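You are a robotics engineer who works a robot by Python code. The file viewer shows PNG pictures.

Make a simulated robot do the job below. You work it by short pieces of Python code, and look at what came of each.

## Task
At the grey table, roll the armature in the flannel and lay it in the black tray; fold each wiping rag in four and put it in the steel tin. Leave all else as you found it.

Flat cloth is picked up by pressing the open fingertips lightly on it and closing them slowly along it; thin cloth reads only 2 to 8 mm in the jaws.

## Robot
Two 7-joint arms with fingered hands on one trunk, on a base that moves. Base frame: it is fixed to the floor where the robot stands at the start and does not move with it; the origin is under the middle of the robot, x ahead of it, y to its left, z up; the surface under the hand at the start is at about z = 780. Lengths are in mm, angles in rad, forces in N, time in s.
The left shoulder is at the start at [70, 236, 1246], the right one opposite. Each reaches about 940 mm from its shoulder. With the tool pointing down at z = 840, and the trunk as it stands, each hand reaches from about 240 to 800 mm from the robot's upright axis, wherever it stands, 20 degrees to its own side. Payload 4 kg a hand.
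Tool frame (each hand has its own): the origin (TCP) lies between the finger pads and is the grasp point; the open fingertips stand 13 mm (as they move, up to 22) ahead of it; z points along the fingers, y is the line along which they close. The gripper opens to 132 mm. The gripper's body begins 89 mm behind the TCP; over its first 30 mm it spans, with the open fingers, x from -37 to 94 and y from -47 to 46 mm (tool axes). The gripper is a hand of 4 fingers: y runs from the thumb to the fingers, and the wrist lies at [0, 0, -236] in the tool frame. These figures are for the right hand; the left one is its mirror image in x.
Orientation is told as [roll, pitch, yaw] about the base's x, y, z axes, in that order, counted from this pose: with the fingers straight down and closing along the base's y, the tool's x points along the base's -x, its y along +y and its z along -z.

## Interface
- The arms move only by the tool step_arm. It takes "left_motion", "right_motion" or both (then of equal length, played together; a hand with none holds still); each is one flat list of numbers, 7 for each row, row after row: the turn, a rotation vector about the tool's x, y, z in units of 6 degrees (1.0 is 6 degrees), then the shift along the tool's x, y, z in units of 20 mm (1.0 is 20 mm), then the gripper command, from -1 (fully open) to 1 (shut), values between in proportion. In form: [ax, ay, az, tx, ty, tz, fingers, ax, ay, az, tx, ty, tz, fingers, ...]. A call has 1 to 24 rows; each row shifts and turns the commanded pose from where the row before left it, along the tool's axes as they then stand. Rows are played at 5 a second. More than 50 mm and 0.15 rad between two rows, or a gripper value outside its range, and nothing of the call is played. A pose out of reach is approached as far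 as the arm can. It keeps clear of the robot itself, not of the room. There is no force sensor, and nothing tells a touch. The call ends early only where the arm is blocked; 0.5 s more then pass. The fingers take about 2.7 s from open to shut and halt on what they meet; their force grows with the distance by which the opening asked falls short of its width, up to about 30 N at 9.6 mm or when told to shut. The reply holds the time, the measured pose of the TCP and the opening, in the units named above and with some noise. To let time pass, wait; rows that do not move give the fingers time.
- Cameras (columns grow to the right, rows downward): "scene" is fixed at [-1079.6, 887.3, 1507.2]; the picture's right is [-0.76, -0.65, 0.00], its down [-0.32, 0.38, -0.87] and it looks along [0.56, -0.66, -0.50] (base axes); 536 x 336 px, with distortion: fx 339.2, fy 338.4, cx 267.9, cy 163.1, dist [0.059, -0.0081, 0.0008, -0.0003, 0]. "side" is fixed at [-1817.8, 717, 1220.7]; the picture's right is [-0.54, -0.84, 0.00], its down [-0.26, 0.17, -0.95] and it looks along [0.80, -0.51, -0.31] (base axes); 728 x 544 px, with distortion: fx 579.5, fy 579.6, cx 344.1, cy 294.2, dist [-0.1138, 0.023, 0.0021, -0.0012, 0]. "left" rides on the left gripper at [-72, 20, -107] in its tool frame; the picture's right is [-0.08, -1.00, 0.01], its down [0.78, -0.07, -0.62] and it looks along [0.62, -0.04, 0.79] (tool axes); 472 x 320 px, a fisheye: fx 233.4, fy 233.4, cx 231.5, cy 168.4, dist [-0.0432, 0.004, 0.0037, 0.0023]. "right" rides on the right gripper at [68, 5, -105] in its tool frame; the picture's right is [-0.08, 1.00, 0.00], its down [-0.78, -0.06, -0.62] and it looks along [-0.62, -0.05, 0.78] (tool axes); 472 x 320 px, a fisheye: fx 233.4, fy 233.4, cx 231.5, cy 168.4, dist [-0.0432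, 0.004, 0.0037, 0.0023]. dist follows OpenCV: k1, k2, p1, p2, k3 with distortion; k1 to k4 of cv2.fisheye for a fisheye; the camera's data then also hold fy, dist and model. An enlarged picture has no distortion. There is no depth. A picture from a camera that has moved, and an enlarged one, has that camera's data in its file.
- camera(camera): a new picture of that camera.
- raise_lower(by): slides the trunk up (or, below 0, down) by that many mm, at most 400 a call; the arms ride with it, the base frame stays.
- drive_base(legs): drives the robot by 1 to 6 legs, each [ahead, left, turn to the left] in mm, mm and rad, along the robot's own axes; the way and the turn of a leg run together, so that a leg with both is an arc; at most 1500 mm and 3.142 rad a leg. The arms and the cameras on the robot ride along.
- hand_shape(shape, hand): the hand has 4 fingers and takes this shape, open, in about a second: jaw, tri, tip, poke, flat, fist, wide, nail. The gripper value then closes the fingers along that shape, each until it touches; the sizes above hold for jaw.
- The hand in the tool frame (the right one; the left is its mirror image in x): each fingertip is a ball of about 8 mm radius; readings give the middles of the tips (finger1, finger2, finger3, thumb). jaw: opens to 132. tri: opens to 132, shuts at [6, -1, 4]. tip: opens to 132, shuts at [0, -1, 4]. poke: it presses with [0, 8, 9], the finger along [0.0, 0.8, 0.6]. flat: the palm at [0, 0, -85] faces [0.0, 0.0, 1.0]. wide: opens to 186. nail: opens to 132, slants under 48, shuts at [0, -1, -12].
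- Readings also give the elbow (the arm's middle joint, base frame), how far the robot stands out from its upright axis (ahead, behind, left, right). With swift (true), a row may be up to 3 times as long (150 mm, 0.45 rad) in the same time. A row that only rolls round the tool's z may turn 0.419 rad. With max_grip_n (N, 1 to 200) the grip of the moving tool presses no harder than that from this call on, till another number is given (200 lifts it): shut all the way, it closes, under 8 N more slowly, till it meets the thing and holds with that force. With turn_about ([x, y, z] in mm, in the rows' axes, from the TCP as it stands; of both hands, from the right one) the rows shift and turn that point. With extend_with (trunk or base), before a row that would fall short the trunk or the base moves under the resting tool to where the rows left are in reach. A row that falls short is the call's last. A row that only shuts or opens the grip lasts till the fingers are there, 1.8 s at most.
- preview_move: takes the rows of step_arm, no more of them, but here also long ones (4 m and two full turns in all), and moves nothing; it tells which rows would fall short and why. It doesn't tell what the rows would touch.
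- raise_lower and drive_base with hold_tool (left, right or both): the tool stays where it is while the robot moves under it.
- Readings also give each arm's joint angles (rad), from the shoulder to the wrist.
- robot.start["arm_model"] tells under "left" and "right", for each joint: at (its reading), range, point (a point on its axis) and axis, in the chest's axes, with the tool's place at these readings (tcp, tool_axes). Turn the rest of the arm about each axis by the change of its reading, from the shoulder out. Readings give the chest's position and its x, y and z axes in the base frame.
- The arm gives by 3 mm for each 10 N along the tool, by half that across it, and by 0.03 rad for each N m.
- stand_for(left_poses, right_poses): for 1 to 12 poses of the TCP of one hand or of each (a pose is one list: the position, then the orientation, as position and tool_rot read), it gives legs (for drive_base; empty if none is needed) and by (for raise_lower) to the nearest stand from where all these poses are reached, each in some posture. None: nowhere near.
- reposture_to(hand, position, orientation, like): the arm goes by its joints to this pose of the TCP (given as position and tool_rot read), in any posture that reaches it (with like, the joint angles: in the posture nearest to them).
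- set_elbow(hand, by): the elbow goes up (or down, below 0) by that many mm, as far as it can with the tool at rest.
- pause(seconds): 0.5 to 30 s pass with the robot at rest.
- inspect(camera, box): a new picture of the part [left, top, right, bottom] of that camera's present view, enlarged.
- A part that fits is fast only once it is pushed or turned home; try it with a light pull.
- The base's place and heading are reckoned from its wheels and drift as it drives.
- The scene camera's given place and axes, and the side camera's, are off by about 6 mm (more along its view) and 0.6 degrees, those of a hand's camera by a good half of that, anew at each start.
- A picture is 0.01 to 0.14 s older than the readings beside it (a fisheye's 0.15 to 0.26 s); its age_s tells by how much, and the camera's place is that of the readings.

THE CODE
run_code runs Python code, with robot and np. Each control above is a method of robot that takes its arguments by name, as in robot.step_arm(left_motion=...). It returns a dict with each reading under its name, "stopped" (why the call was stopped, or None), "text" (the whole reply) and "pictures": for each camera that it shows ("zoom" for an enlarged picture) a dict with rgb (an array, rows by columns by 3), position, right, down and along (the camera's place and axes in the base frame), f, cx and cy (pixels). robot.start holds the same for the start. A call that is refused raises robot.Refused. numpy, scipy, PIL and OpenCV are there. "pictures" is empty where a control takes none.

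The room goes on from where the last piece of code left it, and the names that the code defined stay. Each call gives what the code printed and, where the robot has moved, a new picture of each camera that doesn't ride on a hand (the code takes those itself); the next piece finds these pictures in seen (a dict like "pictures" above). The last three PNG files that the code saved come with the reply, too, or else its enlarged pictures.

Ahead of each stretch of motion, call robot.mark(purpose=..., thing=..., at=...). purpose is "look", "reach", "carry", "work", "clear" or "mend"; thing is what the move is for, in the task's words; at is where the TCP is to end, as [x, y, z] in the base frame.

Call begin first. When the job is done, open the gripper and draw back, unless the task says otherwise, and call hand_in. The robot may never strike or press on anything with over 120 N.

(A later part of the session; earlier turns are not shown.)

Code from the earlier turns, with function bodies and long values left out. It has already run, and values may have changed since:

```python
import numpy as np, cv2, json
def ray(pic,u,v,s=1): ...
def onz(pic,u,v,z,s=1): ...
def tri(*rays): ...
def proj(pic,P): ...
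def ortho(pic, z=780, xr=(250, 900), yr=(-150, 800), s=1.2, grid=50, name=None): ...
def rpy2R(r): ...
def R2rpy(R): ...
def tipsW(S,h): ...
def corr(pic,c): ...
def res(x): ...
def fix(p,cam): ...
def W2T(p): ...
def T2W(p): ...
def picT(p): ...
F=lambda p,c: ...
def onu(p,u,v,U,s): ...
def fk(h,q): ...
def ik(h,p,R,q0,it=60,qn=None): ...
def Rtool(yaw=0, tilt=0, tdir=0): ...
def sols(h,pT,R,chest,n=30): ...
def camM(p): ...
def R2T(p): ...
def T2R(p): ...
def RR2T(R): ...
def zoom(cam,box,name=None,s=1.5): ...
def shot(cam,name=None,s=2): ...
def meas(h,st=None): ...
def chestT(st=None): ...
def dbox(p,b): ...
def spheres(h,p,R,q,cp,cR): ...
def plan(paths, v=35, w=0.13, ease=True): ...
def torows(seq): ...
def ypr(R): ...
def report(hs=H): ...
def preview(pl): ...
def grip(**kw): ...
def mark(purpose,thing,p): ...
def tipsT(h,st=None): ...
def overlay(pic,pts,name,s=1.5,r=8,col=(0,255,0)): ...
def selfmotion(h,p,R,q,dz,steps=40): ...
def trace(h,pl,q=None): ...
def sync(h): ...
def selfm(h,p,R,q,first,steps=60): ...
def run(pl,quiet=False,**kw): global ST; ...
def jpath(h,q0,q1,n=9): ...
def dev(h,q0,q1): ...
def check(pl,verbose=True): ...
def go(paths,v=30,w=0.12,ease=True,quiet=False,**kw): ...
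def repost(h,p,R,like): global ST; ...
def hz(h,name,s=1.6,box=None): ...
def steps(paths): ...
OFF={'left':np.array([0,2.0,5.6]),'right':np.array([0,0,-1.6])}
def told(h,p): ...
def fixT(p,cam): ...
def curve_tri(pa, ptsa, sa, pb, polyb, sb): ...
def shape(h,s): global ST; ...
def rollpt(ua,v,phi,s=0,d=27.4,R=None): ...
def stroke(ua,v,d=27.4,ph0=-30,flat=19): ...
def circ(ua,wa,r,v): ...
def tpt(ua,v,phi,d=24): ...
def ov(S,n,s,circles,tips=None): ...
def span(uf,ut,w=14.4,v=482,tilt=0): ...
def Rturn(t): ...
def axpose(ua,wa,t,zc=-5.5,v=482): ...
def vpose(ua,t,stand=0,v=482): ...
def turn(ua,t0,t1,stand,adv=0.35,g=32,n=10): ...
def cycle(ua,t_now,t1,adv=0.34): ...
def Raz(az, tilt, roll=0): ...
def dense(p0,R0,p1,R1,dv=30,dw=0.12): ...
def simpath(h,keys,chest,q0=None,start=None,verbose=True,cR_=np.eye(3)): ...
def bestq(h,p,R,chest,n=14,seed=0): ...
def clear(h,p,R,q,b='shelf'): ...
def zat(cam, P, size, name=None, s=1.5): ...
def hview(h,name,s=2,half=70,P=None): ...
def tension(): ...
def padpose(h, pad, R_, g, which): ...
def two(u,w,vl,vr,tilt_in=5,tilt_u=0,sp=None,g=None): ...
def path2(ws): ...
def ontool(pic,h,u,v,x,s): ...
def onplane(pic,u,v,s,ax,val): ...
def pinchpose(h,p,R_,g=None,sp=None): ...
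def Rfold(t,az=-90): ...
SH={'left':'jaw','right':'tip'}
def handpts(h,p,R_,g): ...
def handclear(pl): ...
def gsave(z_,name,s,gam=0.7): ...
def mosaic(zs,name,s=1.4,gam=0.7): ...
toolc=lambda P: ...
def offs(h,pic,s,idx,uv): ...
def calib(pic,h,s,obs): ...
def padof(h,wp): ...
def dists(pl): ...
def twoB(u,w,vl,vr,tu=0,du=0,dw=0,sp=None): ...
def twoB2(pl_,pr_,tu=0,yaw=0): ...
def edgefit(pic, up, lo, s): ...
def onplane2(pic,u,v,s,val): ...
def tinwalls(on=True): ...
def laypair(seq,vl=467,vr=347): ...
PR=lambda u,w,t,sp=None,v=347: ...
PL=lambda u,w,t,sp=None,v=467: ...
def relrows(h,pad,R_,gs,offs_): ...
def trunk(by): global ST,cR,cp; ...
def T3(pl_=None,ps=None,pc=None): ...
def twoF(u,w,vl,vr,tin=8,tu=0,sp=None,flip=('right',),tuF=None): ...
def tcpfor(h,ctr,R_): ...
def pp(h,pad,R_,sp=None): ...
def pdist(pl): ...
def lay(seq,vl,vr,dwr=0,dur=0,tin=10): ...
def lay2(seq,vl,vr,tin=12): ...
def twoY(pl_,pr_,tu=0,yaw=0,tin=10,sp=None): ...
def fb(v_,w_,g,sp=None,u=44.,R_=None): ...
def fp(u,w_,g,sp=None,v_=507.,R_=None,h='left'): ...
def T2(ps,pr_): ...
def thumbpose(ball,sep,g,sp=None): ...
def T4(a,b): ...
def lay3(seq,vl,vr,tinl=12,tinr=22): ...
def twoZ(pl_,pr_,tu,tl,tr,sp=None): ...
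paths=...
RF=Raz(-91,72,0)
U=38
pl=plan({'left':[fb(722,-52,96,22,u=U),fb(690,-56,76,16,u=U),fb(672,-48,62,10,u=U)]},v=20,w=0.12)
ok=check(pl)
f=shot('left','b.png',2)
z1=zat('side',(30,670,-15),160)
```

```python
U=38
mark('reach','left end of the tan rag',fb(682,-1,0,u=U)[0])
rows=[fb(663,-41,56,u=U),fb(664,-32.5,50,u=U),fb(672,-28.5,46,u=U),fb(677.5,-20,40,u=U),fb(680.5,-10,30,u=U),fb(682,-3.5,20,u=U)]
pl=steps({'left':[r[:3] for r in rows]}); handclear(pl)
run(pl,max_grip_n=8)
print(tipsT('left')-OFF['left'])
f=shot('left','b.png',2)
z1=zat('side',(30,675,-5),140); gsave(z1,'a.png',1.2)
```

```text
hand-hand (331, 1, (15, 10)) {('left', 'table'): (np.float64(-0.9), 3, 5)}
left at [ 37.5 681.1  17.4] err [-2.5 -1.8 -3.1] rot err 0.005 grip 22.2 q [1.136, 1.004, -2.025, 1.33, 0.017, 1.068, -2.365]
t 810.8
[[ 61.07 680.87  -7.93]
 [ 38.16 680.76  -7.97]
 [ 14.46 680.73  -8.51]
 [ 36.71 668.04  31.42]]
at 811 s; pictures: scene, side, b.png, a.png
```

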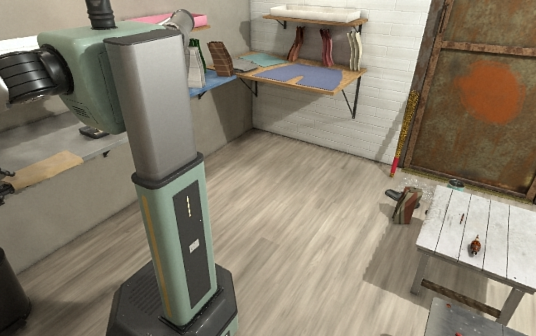

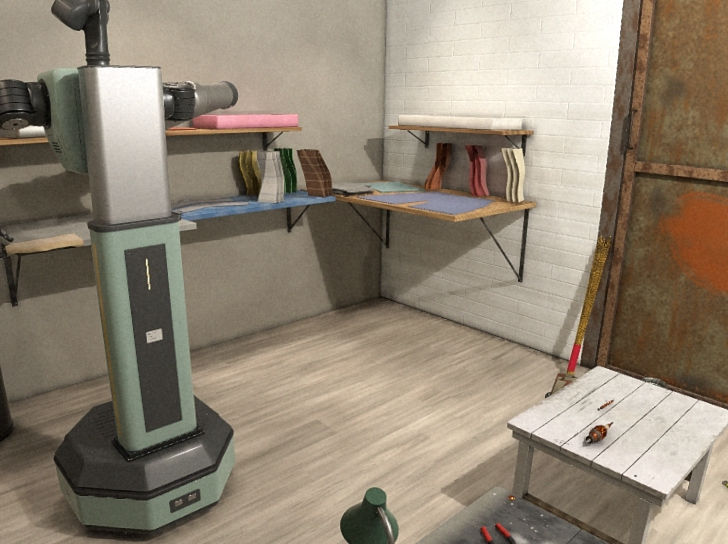

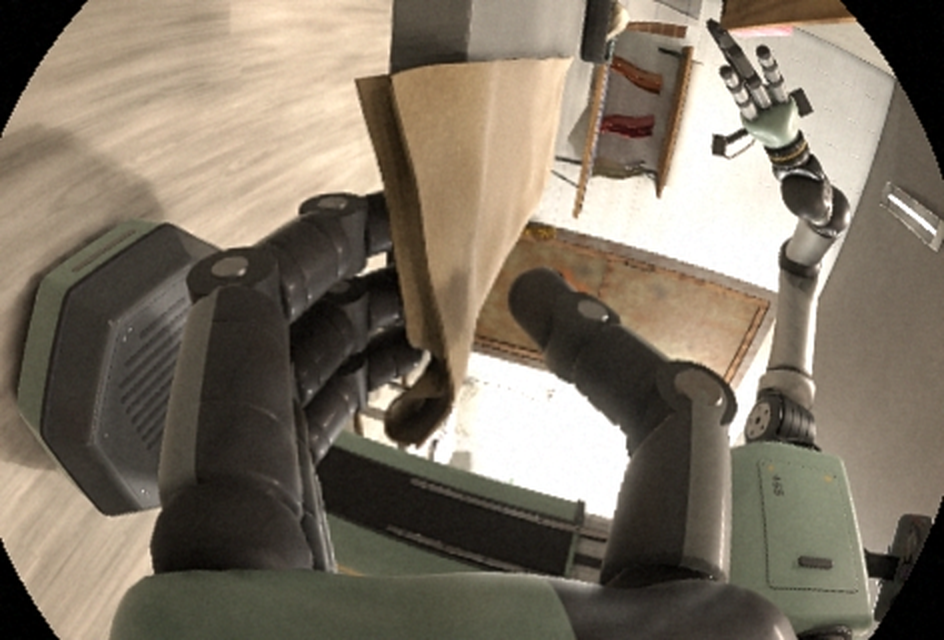

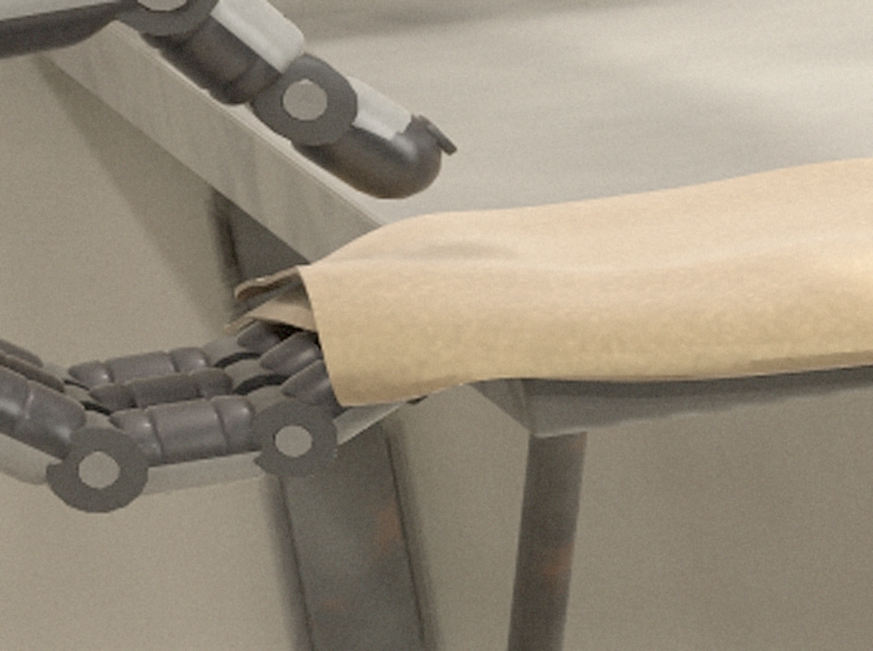

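```python
r0=fb(682,-1,0,u=U)
rows=[fb(682,-2,10,u=U)[:3],r0[:3]]+[(r0[0],RF,-18)]*3
pl=steps({'left':rows})
run(pl,max_grip_n=8)
print(tipsT('left')-OFF['left'])
f=shot('left','b.png',2)
z1=zat('side',(30,675,-5),140); gsave(z1,'a.png',1.2)
```

```text
left at [ 38.4 684.6  10. ] err [-1.6 -1.4 -3.5] rot err 0.005 grip 0.0 q [1.115, 0.99, -2.019, 1.297, 0.028, 1.086, -2.365]
t 812.6
[[ 62.   677.46   2.81]
 [ 38.53 678.34  -3.74]
 [ 15.01 678.1    0.49]
 [ 38.51 674.55  13.54]]
at 813 s; pictures: scene, side, b.png, a.png
```

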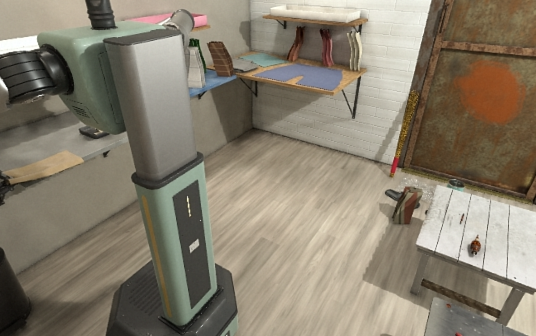

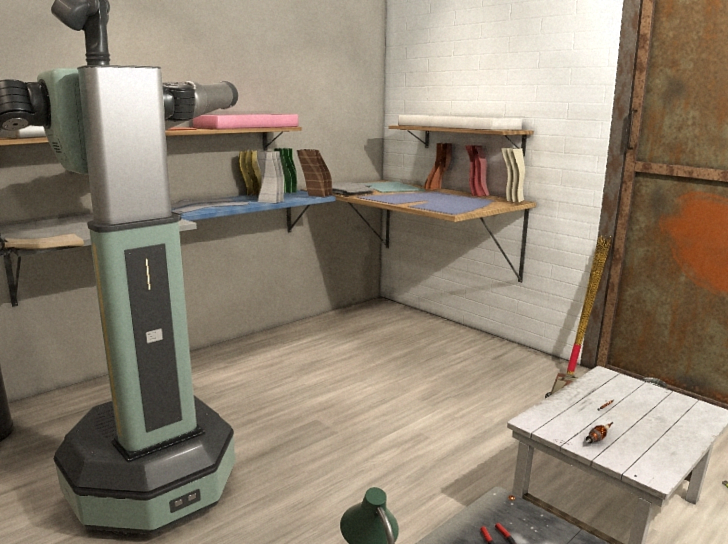

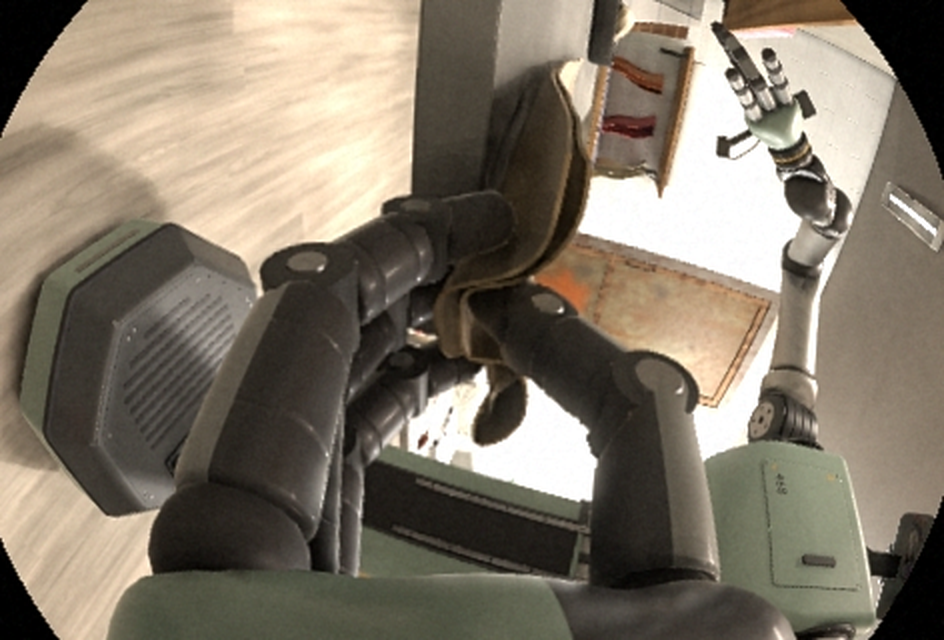

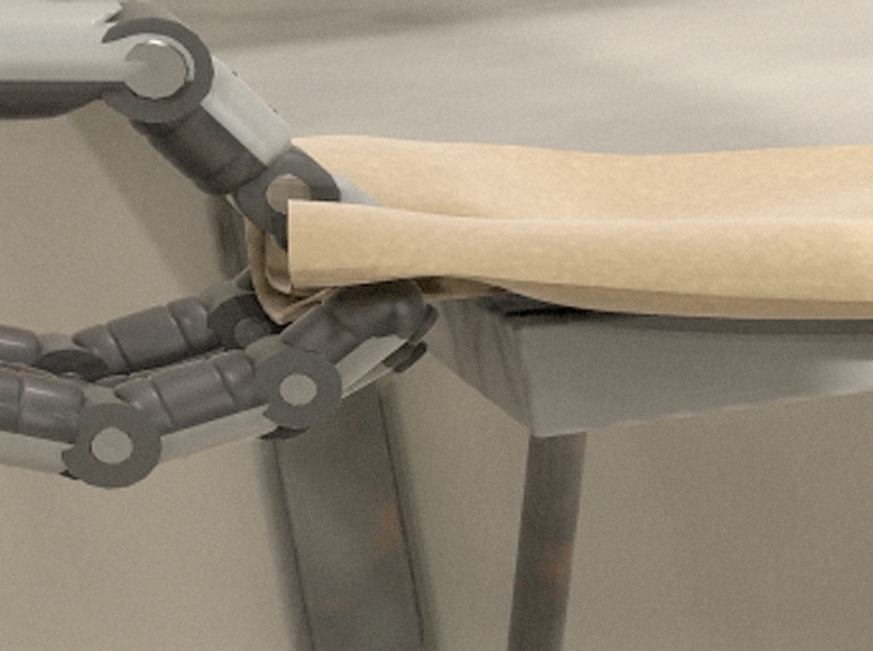

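```python
z1=zat('side',(30,560,0),330); z2=zat('scene',(30,540,0),260); gsave(z1,'a.png',1.4); gsave(z2,'b.png',1.4)
print(z1['rgb'].shape,z2['rgb'].shape)
for P in [(93,444,3),(-32,443,0),(0,443,3),(0,665,0)]: print(P,(proj(z1,np.array(P,float))*1.4).round(),(proj(z2,np.array(P,float))*1.4).round())
```

```text
(543, 728, 3) (332, 536, 3)
(93, 444, 3) [766. 312.] [487. 107.]
(-32, 443, 0) [865. 368.] [638. 178.]
(0, 443, 3) [839. 348.] [598. 155.]
(0, 665, 0) [242. 436.] [134. 371.]
at 813 s; pictures: a.png, b.png
```

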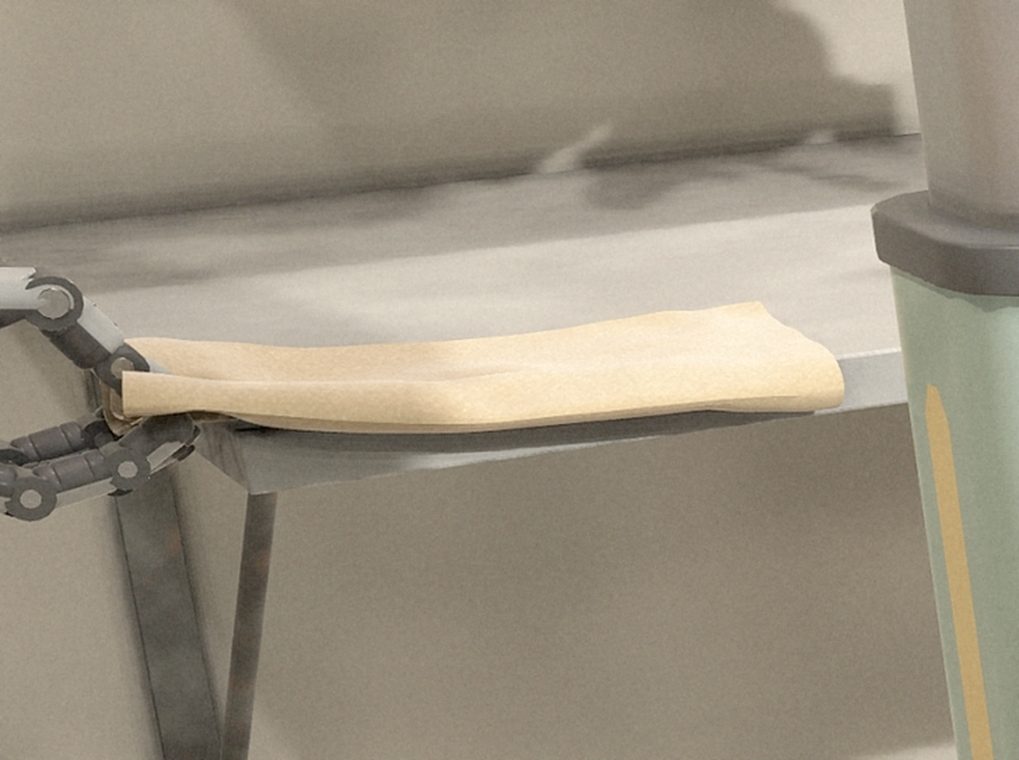

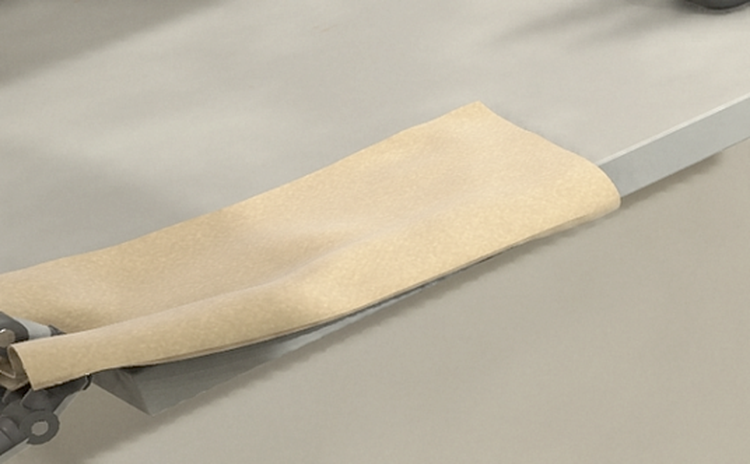

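```python
arc=[(38,670,40,62),(37.5,646,73,48),(37,609,93,32),(36,568,98,18),(35,528,82,6),(34,498,56,-4),(33.5,480,34,-11)]
ws=[pinchpose('left',(u,v_,w_),Raz(-92,t,0),-18,sp) for (u,v_,w_,t),sp in zip(arc,[14,18,20,20,18,15,10])]
mark('work','fold the tan rag',pinchpose('left',(33,468,22),Raz(-92,-14,0))[0])
pl=plan({'left':ws},v=18,w=0.12); ok=check(pl); handclear(pl); print(ok)
if ok:
    run(pl,max_grip_n=8)
    print(tipsT('left')-OFF['left'])
    z1=zat('side',(30,510,20),220); z2=zat('scene',(30,510,20),220); gsave(z1,'a.png',1.3); gsave(z2,'b.png',1.6); f=shot('left','c.png',2)
```

```text
left rows 19 ikerr 0.000 {} q [ 1.75 -0.05 -2.2   1.56 -1.13  0.18 -1.6 ] min margin 0.33 (J3)
hand-hand (107, 19, (19, 10)) {('left', 'table'): (np.float64(7.6), 0, 5)}
True
left at [ 33.7 481.6  39.2] err [-1.8 -0.7 -3.4] rot err 0.008 grip 0.0 q [1.71, -0.031, -2.143, 1.566, -1.192, 0.131, -1.606]
t 817.7
[[ 56.54 475.33  30.33]
 [ 33.52 491.35  26.89]
 [ 10.   480.47  29.35]
 [ 33.56 473.54  28.61]]
at 818 s; pictures: scene, side, a.png, b.png, c.png
```

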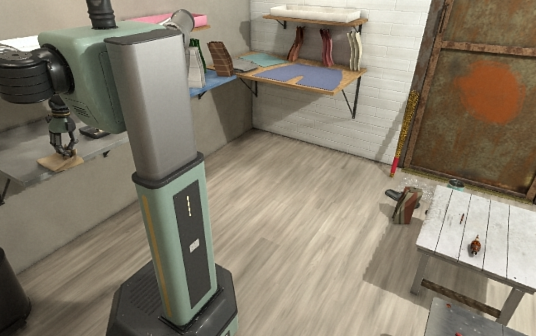

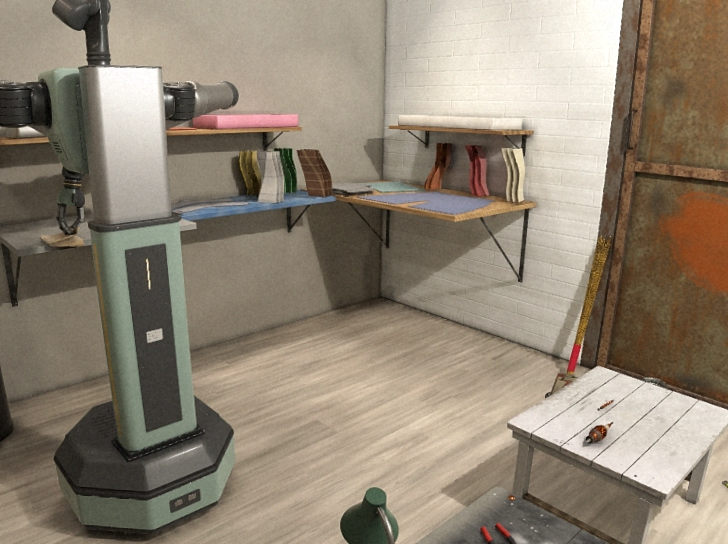

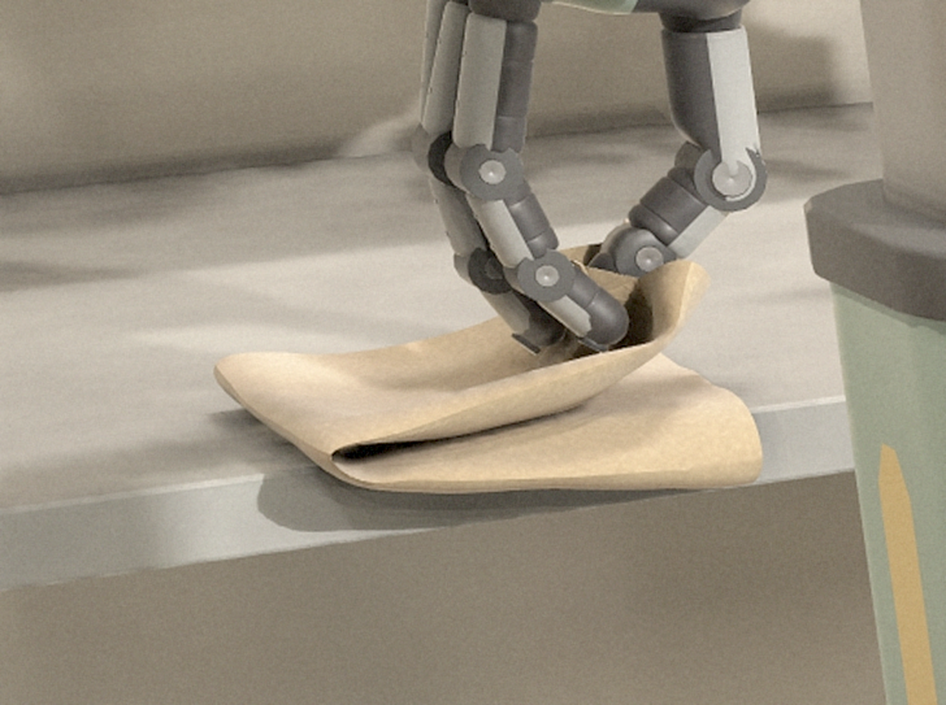

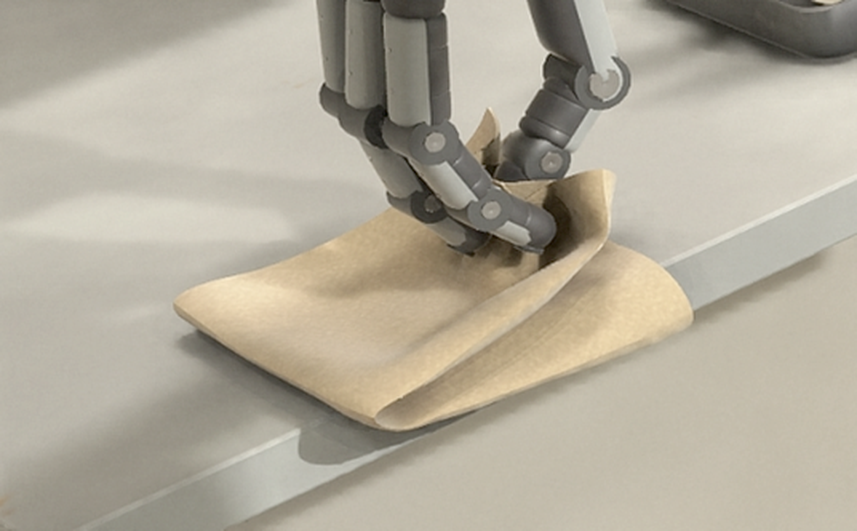

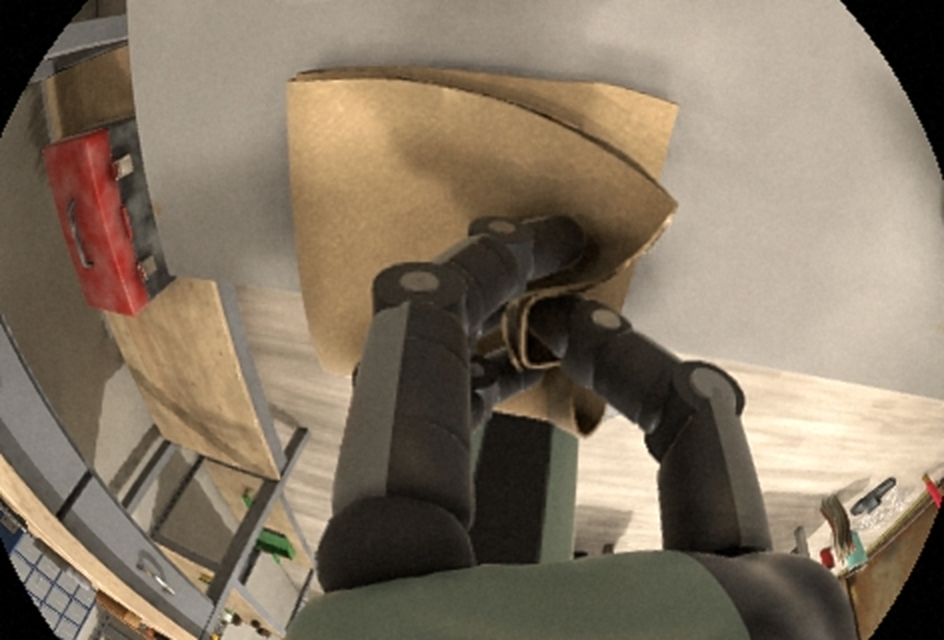

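```python
print('far right',onz(f,678,103,3,2).round(1),'crease far',onz(f,290,80,10,2).round(1),tri(ray(f,290,80,2),ray(z2,175,305,1.6)),tri(ray(f,290,80,2),ray(z1,215,372,1.3)))
print('crease near',tri(ray(z1,333,455,1.3),ray(z2,376,415,1.6)))
print('right edge',onz(f,622,305,4,2).round(1))
print('flap far corner',tri(ray(f,678,205,2),ray(z2,488,107,1.6)),'flap near',tri(ray(z1,700,265,1.3),ray(z2,612,172,1.6)))
```

```text
far right [ 97.4 445.9   3. ] crease far [ 96.5 563.8  10. ] (array([ 97.2 , 565.27,  10.12]), [1.5, 1.5]) (array([ 97.09, 565.37,  11.24]), [2.0, 2.0])
crease near (array([-33.01, 568.45,   9.77]), [0.4, 0.4])
right edge [ 26.4 450.5   4. ]
flap far corner (array([ 77.8 , 451.42,  45.32]), [0.8, 0.8]) flap near (array([-10.34, 456.22,  46.77]), [0.6, 0.6])
at 818 s; pictures: none, as the robot has not moved
```

```python
Re=Raz(-92,-14,0); pad=(34,473,22)
mark('work','fold the tan rag',pinchpose('left',pad,Re)[0])
pl=steps({'left':[pinchpose('left',(33.8,476,27),Raz(-92,-12.5,0),-18)[:3],pinchpose('left',pad,Re,-18)[:3]]})
run(pl,max_grip_n=8)
rr=relrows('left',pad,Re,[6,18,30,42,54,58],[(0,-a,b) for a,b in zip([0,5,11,16,18,18],[0,1,4,8,18,40])])
mark('clear','tan rag',rr[-1][0])
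pl=steps({'left':rr}); handclear(pl); run(pl)
z1=zat('side',(30,510,20),220); z2=zat('scene',(30,510,20),220); gsave(z1,'a.png',1.3); gsave(z2,'b.png',1.6); f=shot('left','c.png',2)
```

```text
left at [ 33.7 473.6  27.3] err [-2.3 -1.4 -3.3] rot err 0.004 grip 0.0 q [1.681, -0.106, -2.168, 1.485, -1.218, 0.148, -1.609]
t 818.7
hand-hand (58, 6, (19, 11)) {('left', 'table'): (np.float64(5.6), 2, 15)}
left at [ 33.3 427.7  60. ] err [-1.7 -1.2 -3.6] rot err 0.003 grip 23.7 q [1.719, -0.206, -2.11, 1.398, -1.279, 0.229, -1.604]
t 820.3
at 821 s; pictures: scene, side, a.png, b.png, c.png
```

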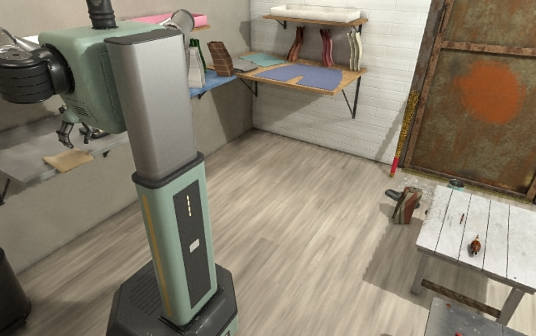

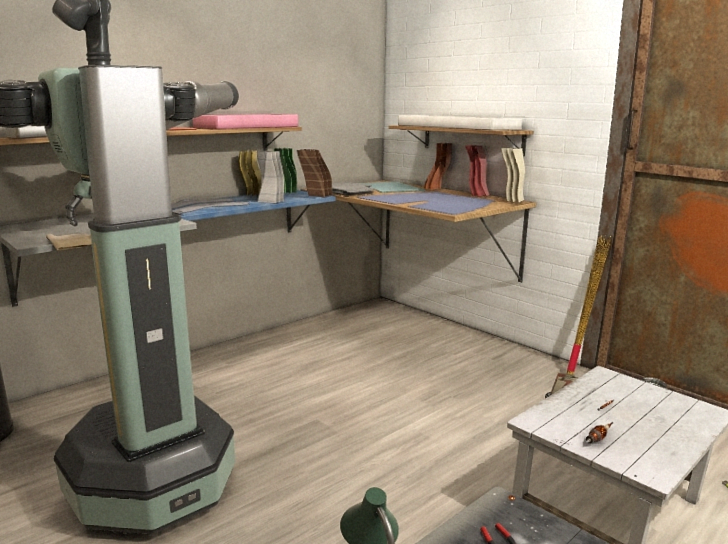

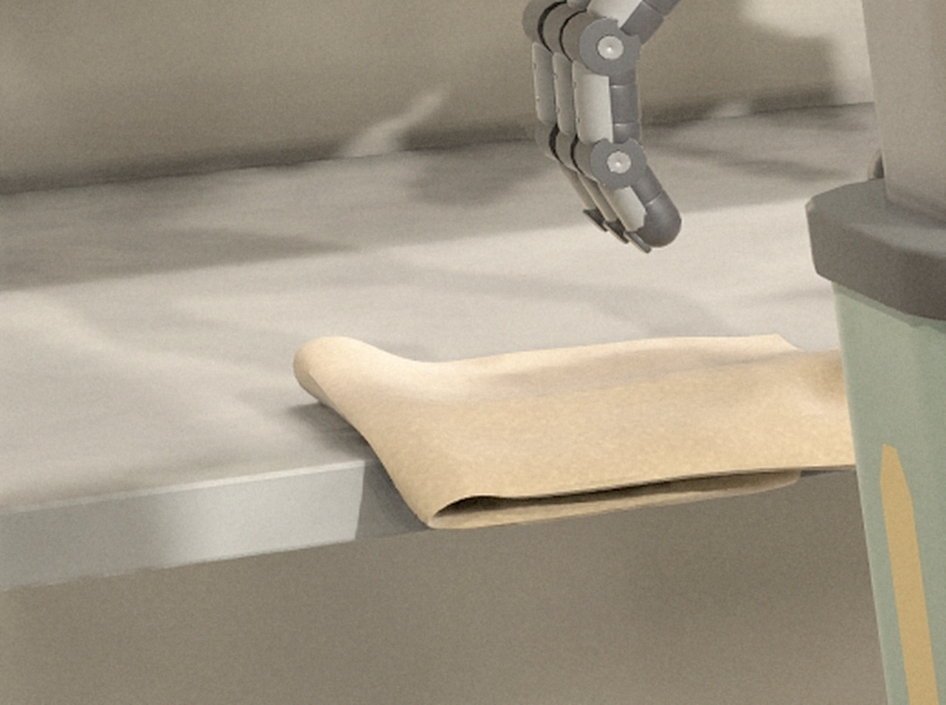

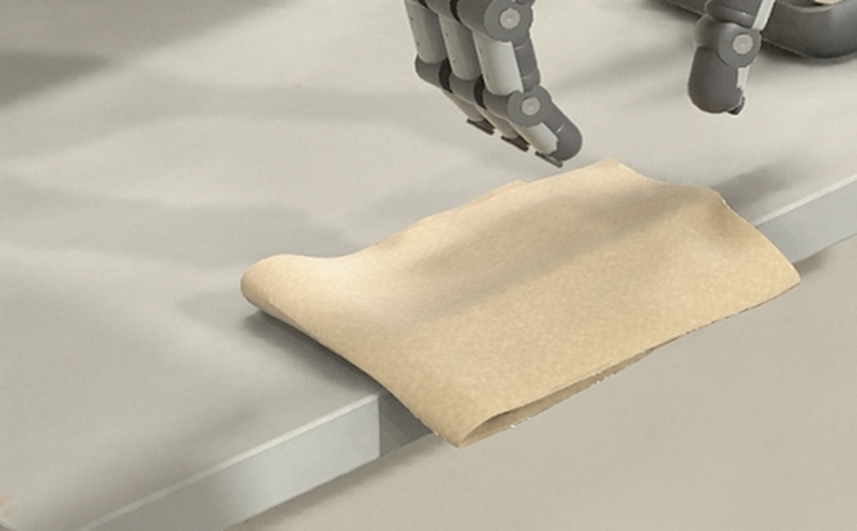

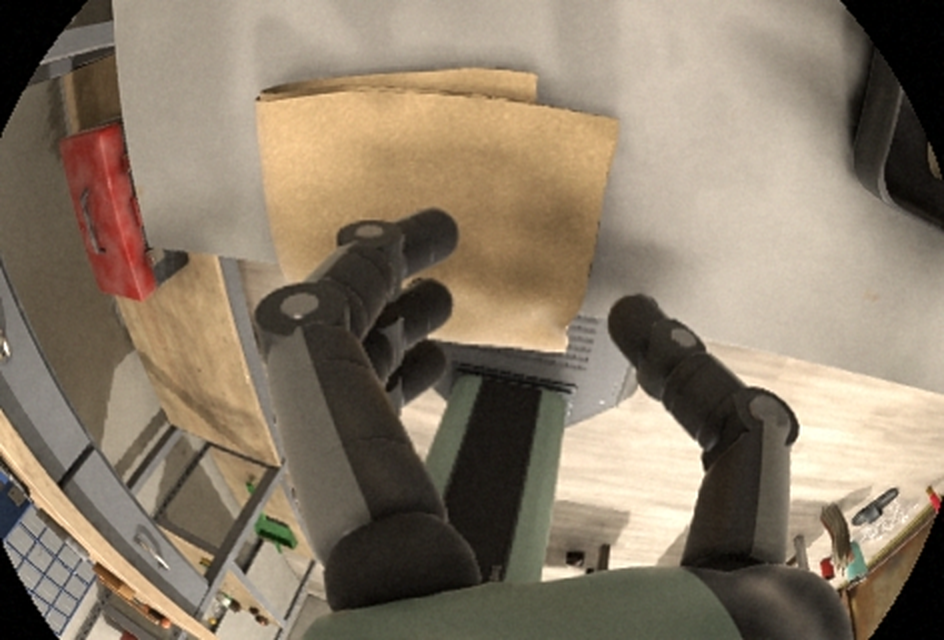

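```python
f=shot('left','c.png',2); report(['left'])
print('flap far',onz(f,617,120,4,2).round(1),'lower far',onz(f,536,74,3,2).round(1),'crease far',tri(ray(f,258,98,2),ray(z2,241,283,1.6)))
print('flap far tri',tri(ray(f,617,120,2),ray(z2,612,158,1.6)),'lower far',tri(ray(f,536,74,2),ray(z2,520,181,1.6)))
print('crease near',tri(ray(z1,432,520,1.3),ray(z2,459,444,1.6)))
print('flap near',tri(ray(f,566,351,2),ray(z2,800,281,1.6)))
z3=hview('left','d.png',2.2,110,P=(30,480,0))
```

```text
left at [ 33.3 427.7  60. ] err [-1.7 -1.2 -3.6] rot err 0.003 grip 23.7 q [1.719, -0.206, -2.11, 1.398, -1.279, 0.229, -1.604]
flap far [ 86.7 410.7   4. ] lower far [ 98.3 438.9   3. ] crease far (array([ 90.24, 545.17,  11.44]), [1.4, 1.4])
flap far tri (array([ 86.16, 409.77,   2.46]), [0.9, 0.9]) lower far (array([ 98.25, 438.85,   2.53]), [0.1, 0.1])
crease near (array([-34.22, 546.18, -12.99]), [1.1, 1.1])
flap near (array([-26.39, 411.72, -17.09]), [1.4, 1.4])
at 821 s; pictures: c.png, d.png
```

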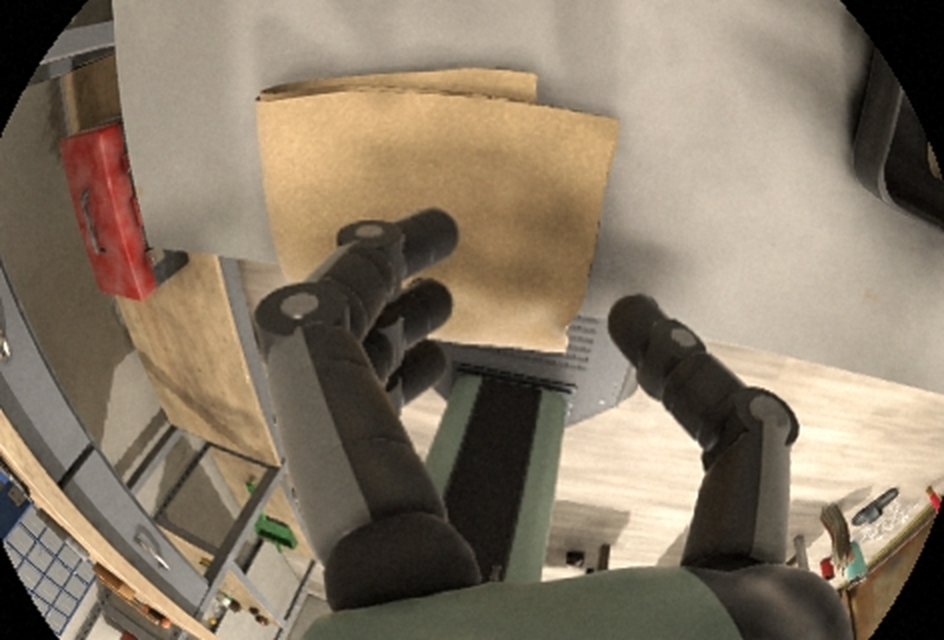

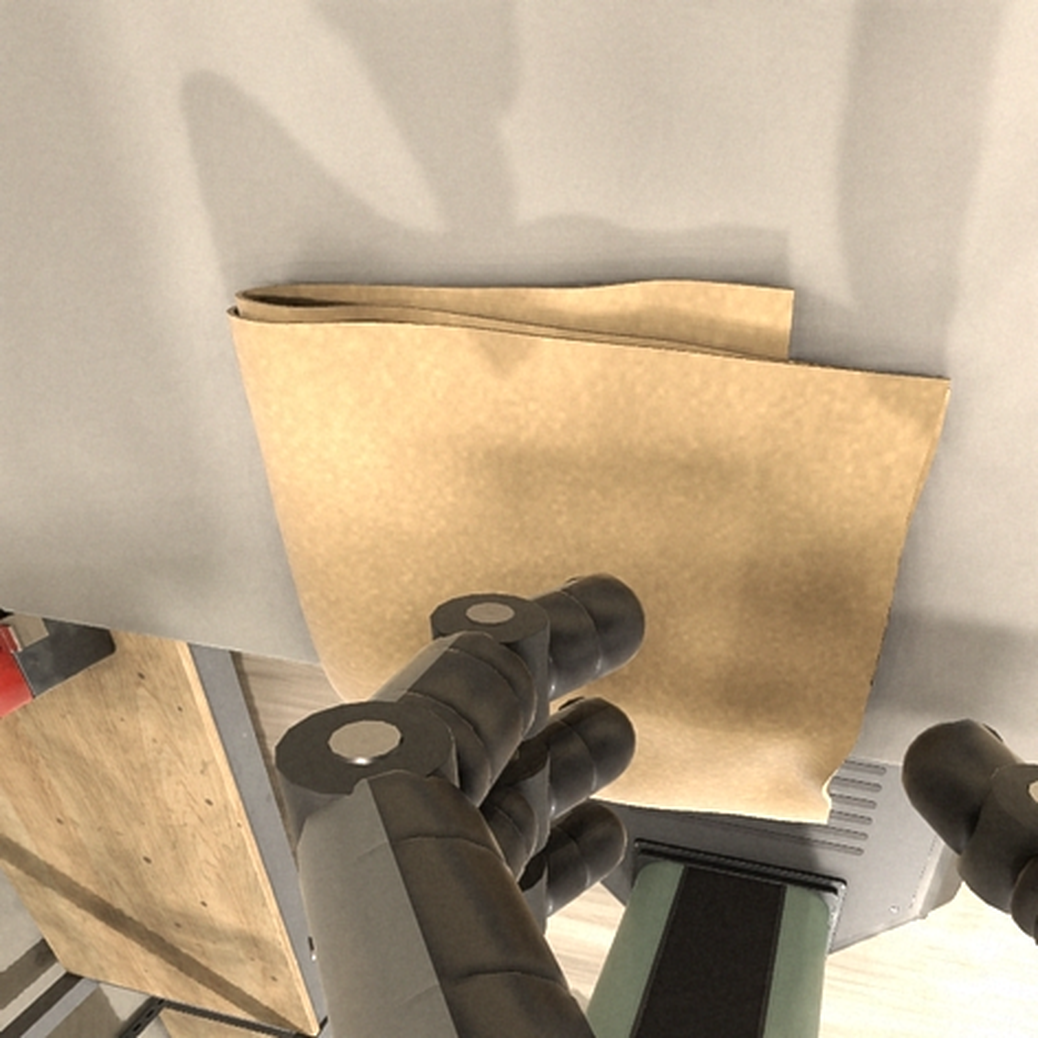

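```python
print(tipsT('left')-OFF['left'], OFF['left'])
RD=Raz(-90,10,0)
def fd(u,v_,w_,sp=None,g=58,R_=None):
    R_=RD if R_ is None else R_
    return (padpose('left',(u,v_,w_),R_,g,1),R_,g,sp)
mark('mend','top flap of the tan rag',fd(36,502,15)[0])
pl=plan({'left':[fd(35,490,46,18,R_=Raz(-91,0,0)),fd(36,502,22,10)]},v=15,w=0.12); ok=check(pl); handclear(pl)
run(pl)
print(tipsT('left')-OFF['left'])
z1=zat('side',(30,500,10),140); gsave(z1,'a.png',1.3)
```

```text
[[ 56.87 446.62  54.64]
 [ 34.08 447.12  54.69]
 [ 11.19 447.83  55.11]
 [ 32.56 404.96  45.74]] [0.  2.  5.6]
left rows 6 ikerr 0.001 {} q [ 1.65  0.29 -2.07  1.72 -0.91  0.03 -1.72] min margin 0.19 (J5)
hand-hand (58, 0, (19, 11)) {('left', 'table'): (np.float64(11.1), 6, 0)}
left at [ 35.3 467.   33. ] err [-2.7 -1.3 -4.2] rot err 0.010 grip 57.0 q [1.646, 0.276, -2.068, 1.737, -0.922, 0.01, -1.705]
t 822.4
[[ 58.1  500.5   16.24]
 [ 35.1  499.62  15.68]
 [ 12.   500.37  15.76]
 [ 34.59 426.79  29.98]]
at 822 s; pictures: scene, side, a.png
```

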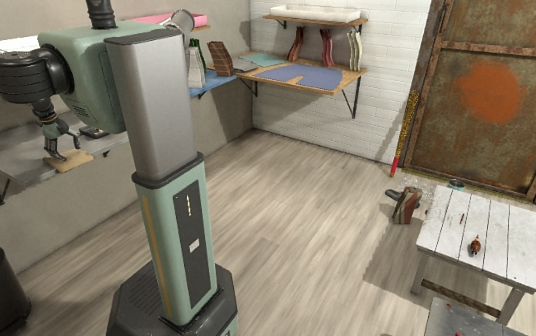

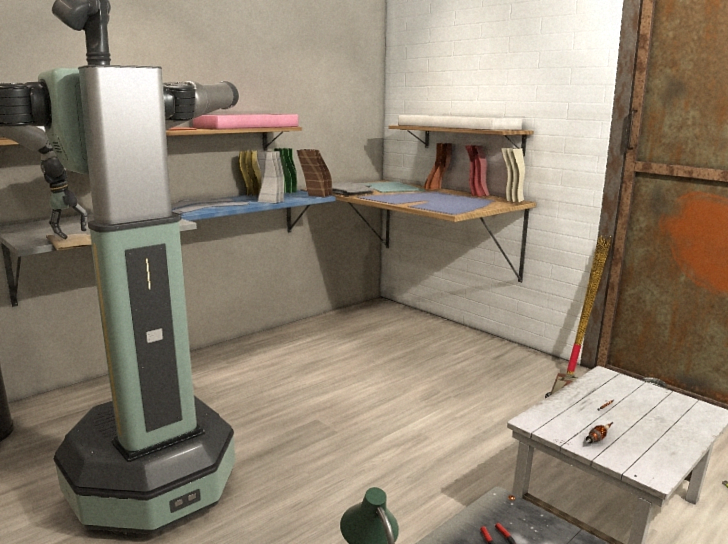

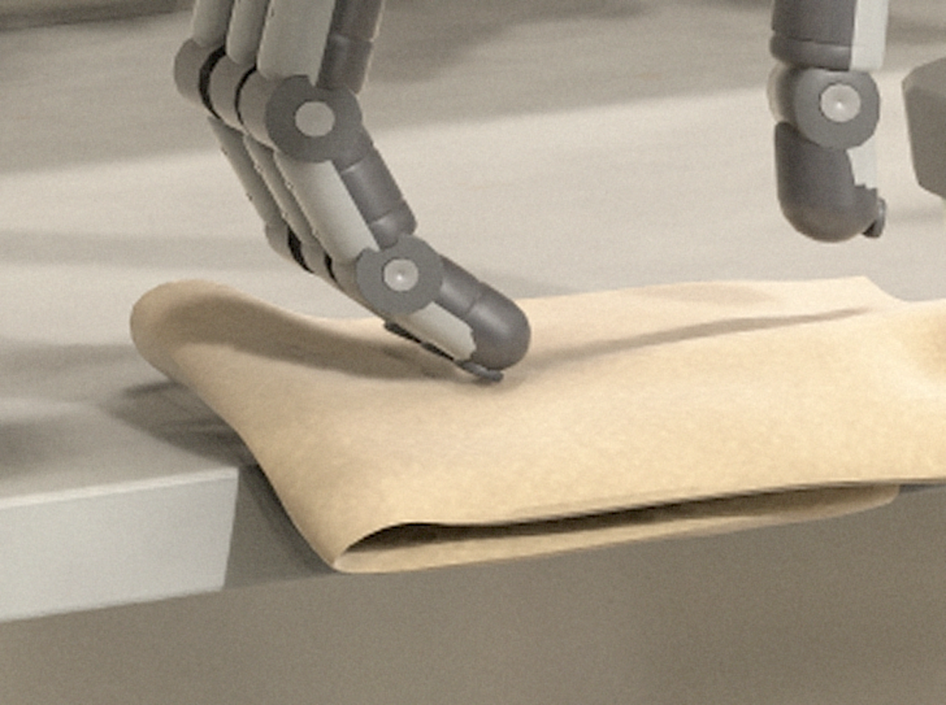

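```python
f0=shot('left')
mark('mend','top flap of the tan rag',fd(42,530,19)[0])
pl=steps({'left':[fd(36,502,19.5)[:3],fd(37,506,19)[:3],fd(38,511,19)[:3],fd(39,516,19)[:3]]})
run(pl)
print(tipsT('left')-OFF['left'])
z1=zat('side',(30,500,10),180); gsave(z1,'a.png',1.3)
f=shot('left','c.png',2); z3=hview('left','d.png',2.2,110,P=(50,480,0))
for P in [(86,410,2.5),(98,439,2.5),(90,545,11)]: print(P,(proj(z3,np.array(P,float))*2.2).round())
```

```text
left at [ 38.9 481.   30.5] err [-2.1 -1.3 -3.7] rot err 0.010 grip 57.0 q [1.646, 0.307, -2.079, 1.742, -0.913, 0.01, -1.733]
t 823.6
[[ 61.76 514.52  13.74]
 [ 38.76 513.64  13.18]
 [ 15.66 514.39  13.26]
 [ 38.25 440.81  27.48]]
(86, 410, 2.5) [902. 427.]
(98, 439, 2.5) [772. 334.]
(90, 545, 11) [ 18. 368.]
at 824 s; pictures: scene, side, a.png, c.png, d.png
```

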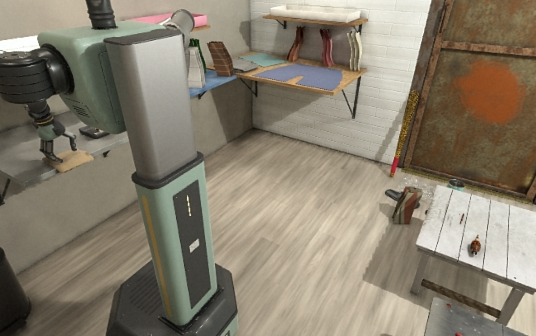

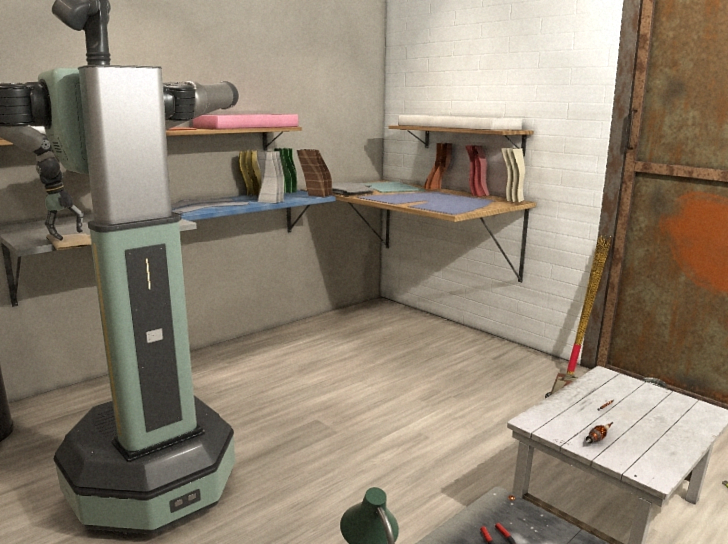

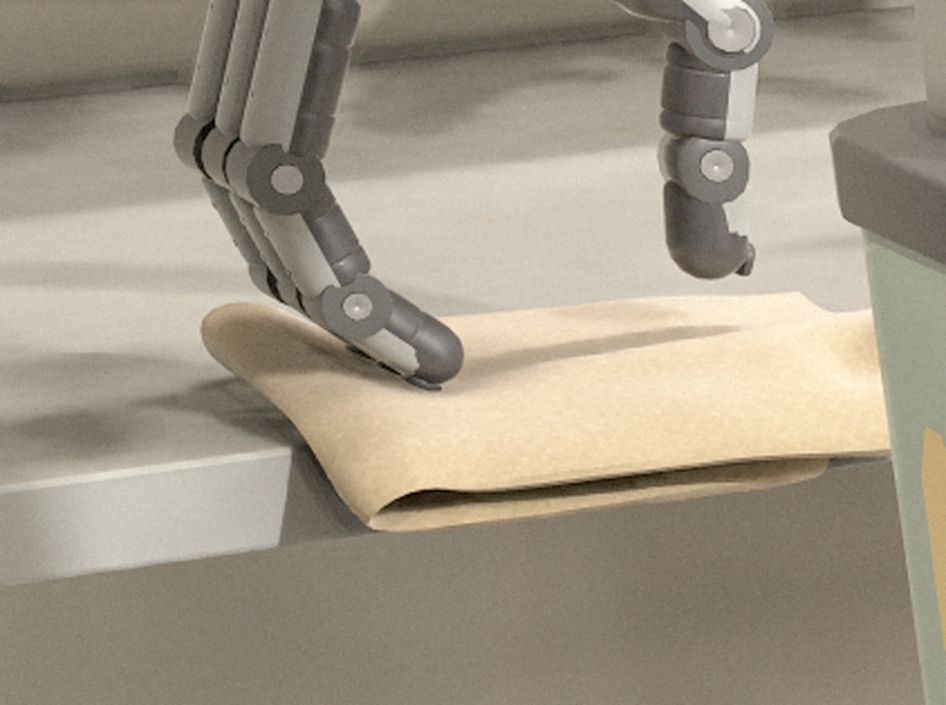

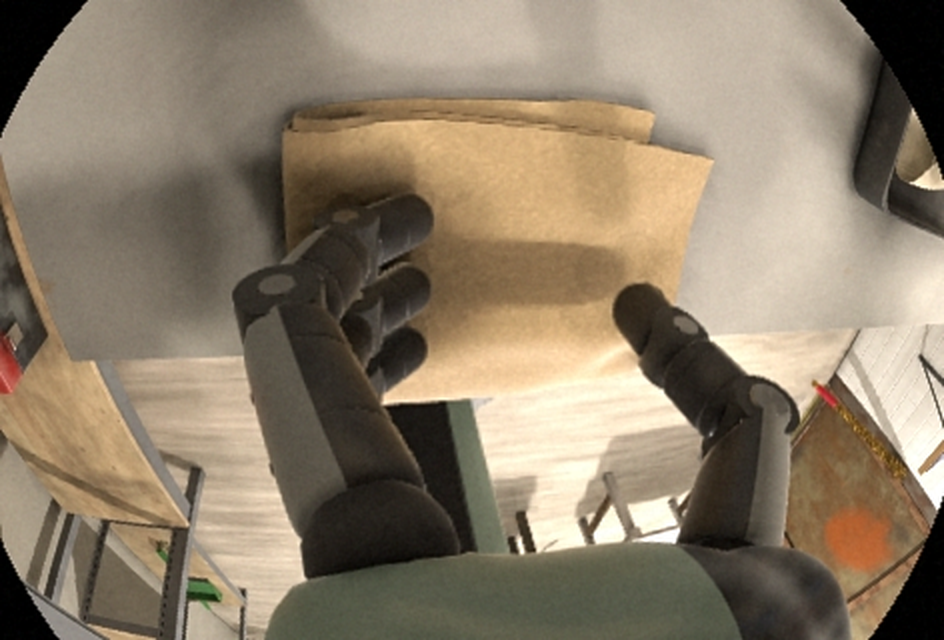

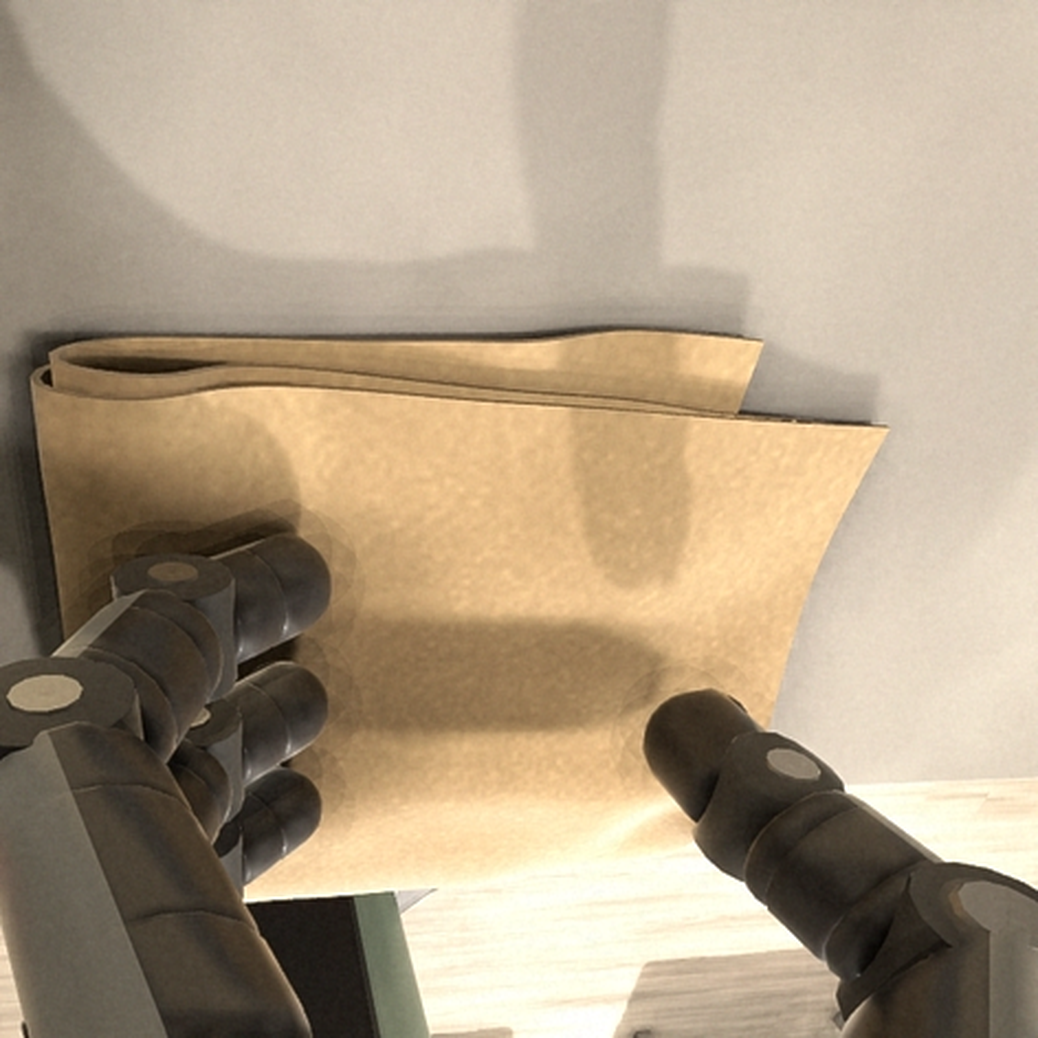

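```python
pl=steps({'left':[fd(39,516,15.5)[:3],fd(40,520,15.5)[:3],fd(41,525,15.5)[:3],fd(42,529,15.5)[:3]]})
run(pl)
print(tipsT('left')-OFF['left'])
z1=zat('side',(30,500,10),180); gsave(z1,'a.png',1.3)
f=shot('left'); z3=hview('left','d.png',2.0,125,P=(50,490,0))
for P in [(87,413,2.5),(98,441,2.5),(90,545,11)]: print(P,(proj(z3,np.array(P,float))*2.0).round())
```

```text
left at [ 42.2 493.4  27.7] err [-1.8 -1.9 -3. ] rot err 0.011 grip 57.3 q [1.646, 0.333, -2.089, 1.744, -0.906, 0.012, -1.759]
t 824.9
[[ 65.27 525.35  10.83]
 [ 41.88 527.29  11.32]
 [ 19.58 526.6   10.73]
 [ 41.47 453.17  24.65]]
(87, 413, 2.5) [764. 420.]
(98, 441, 2.5) [674. 359.]
(90, 545, 11) [144. 389.]
at 825 s; pictures: scene, side, a.png, d.png
```

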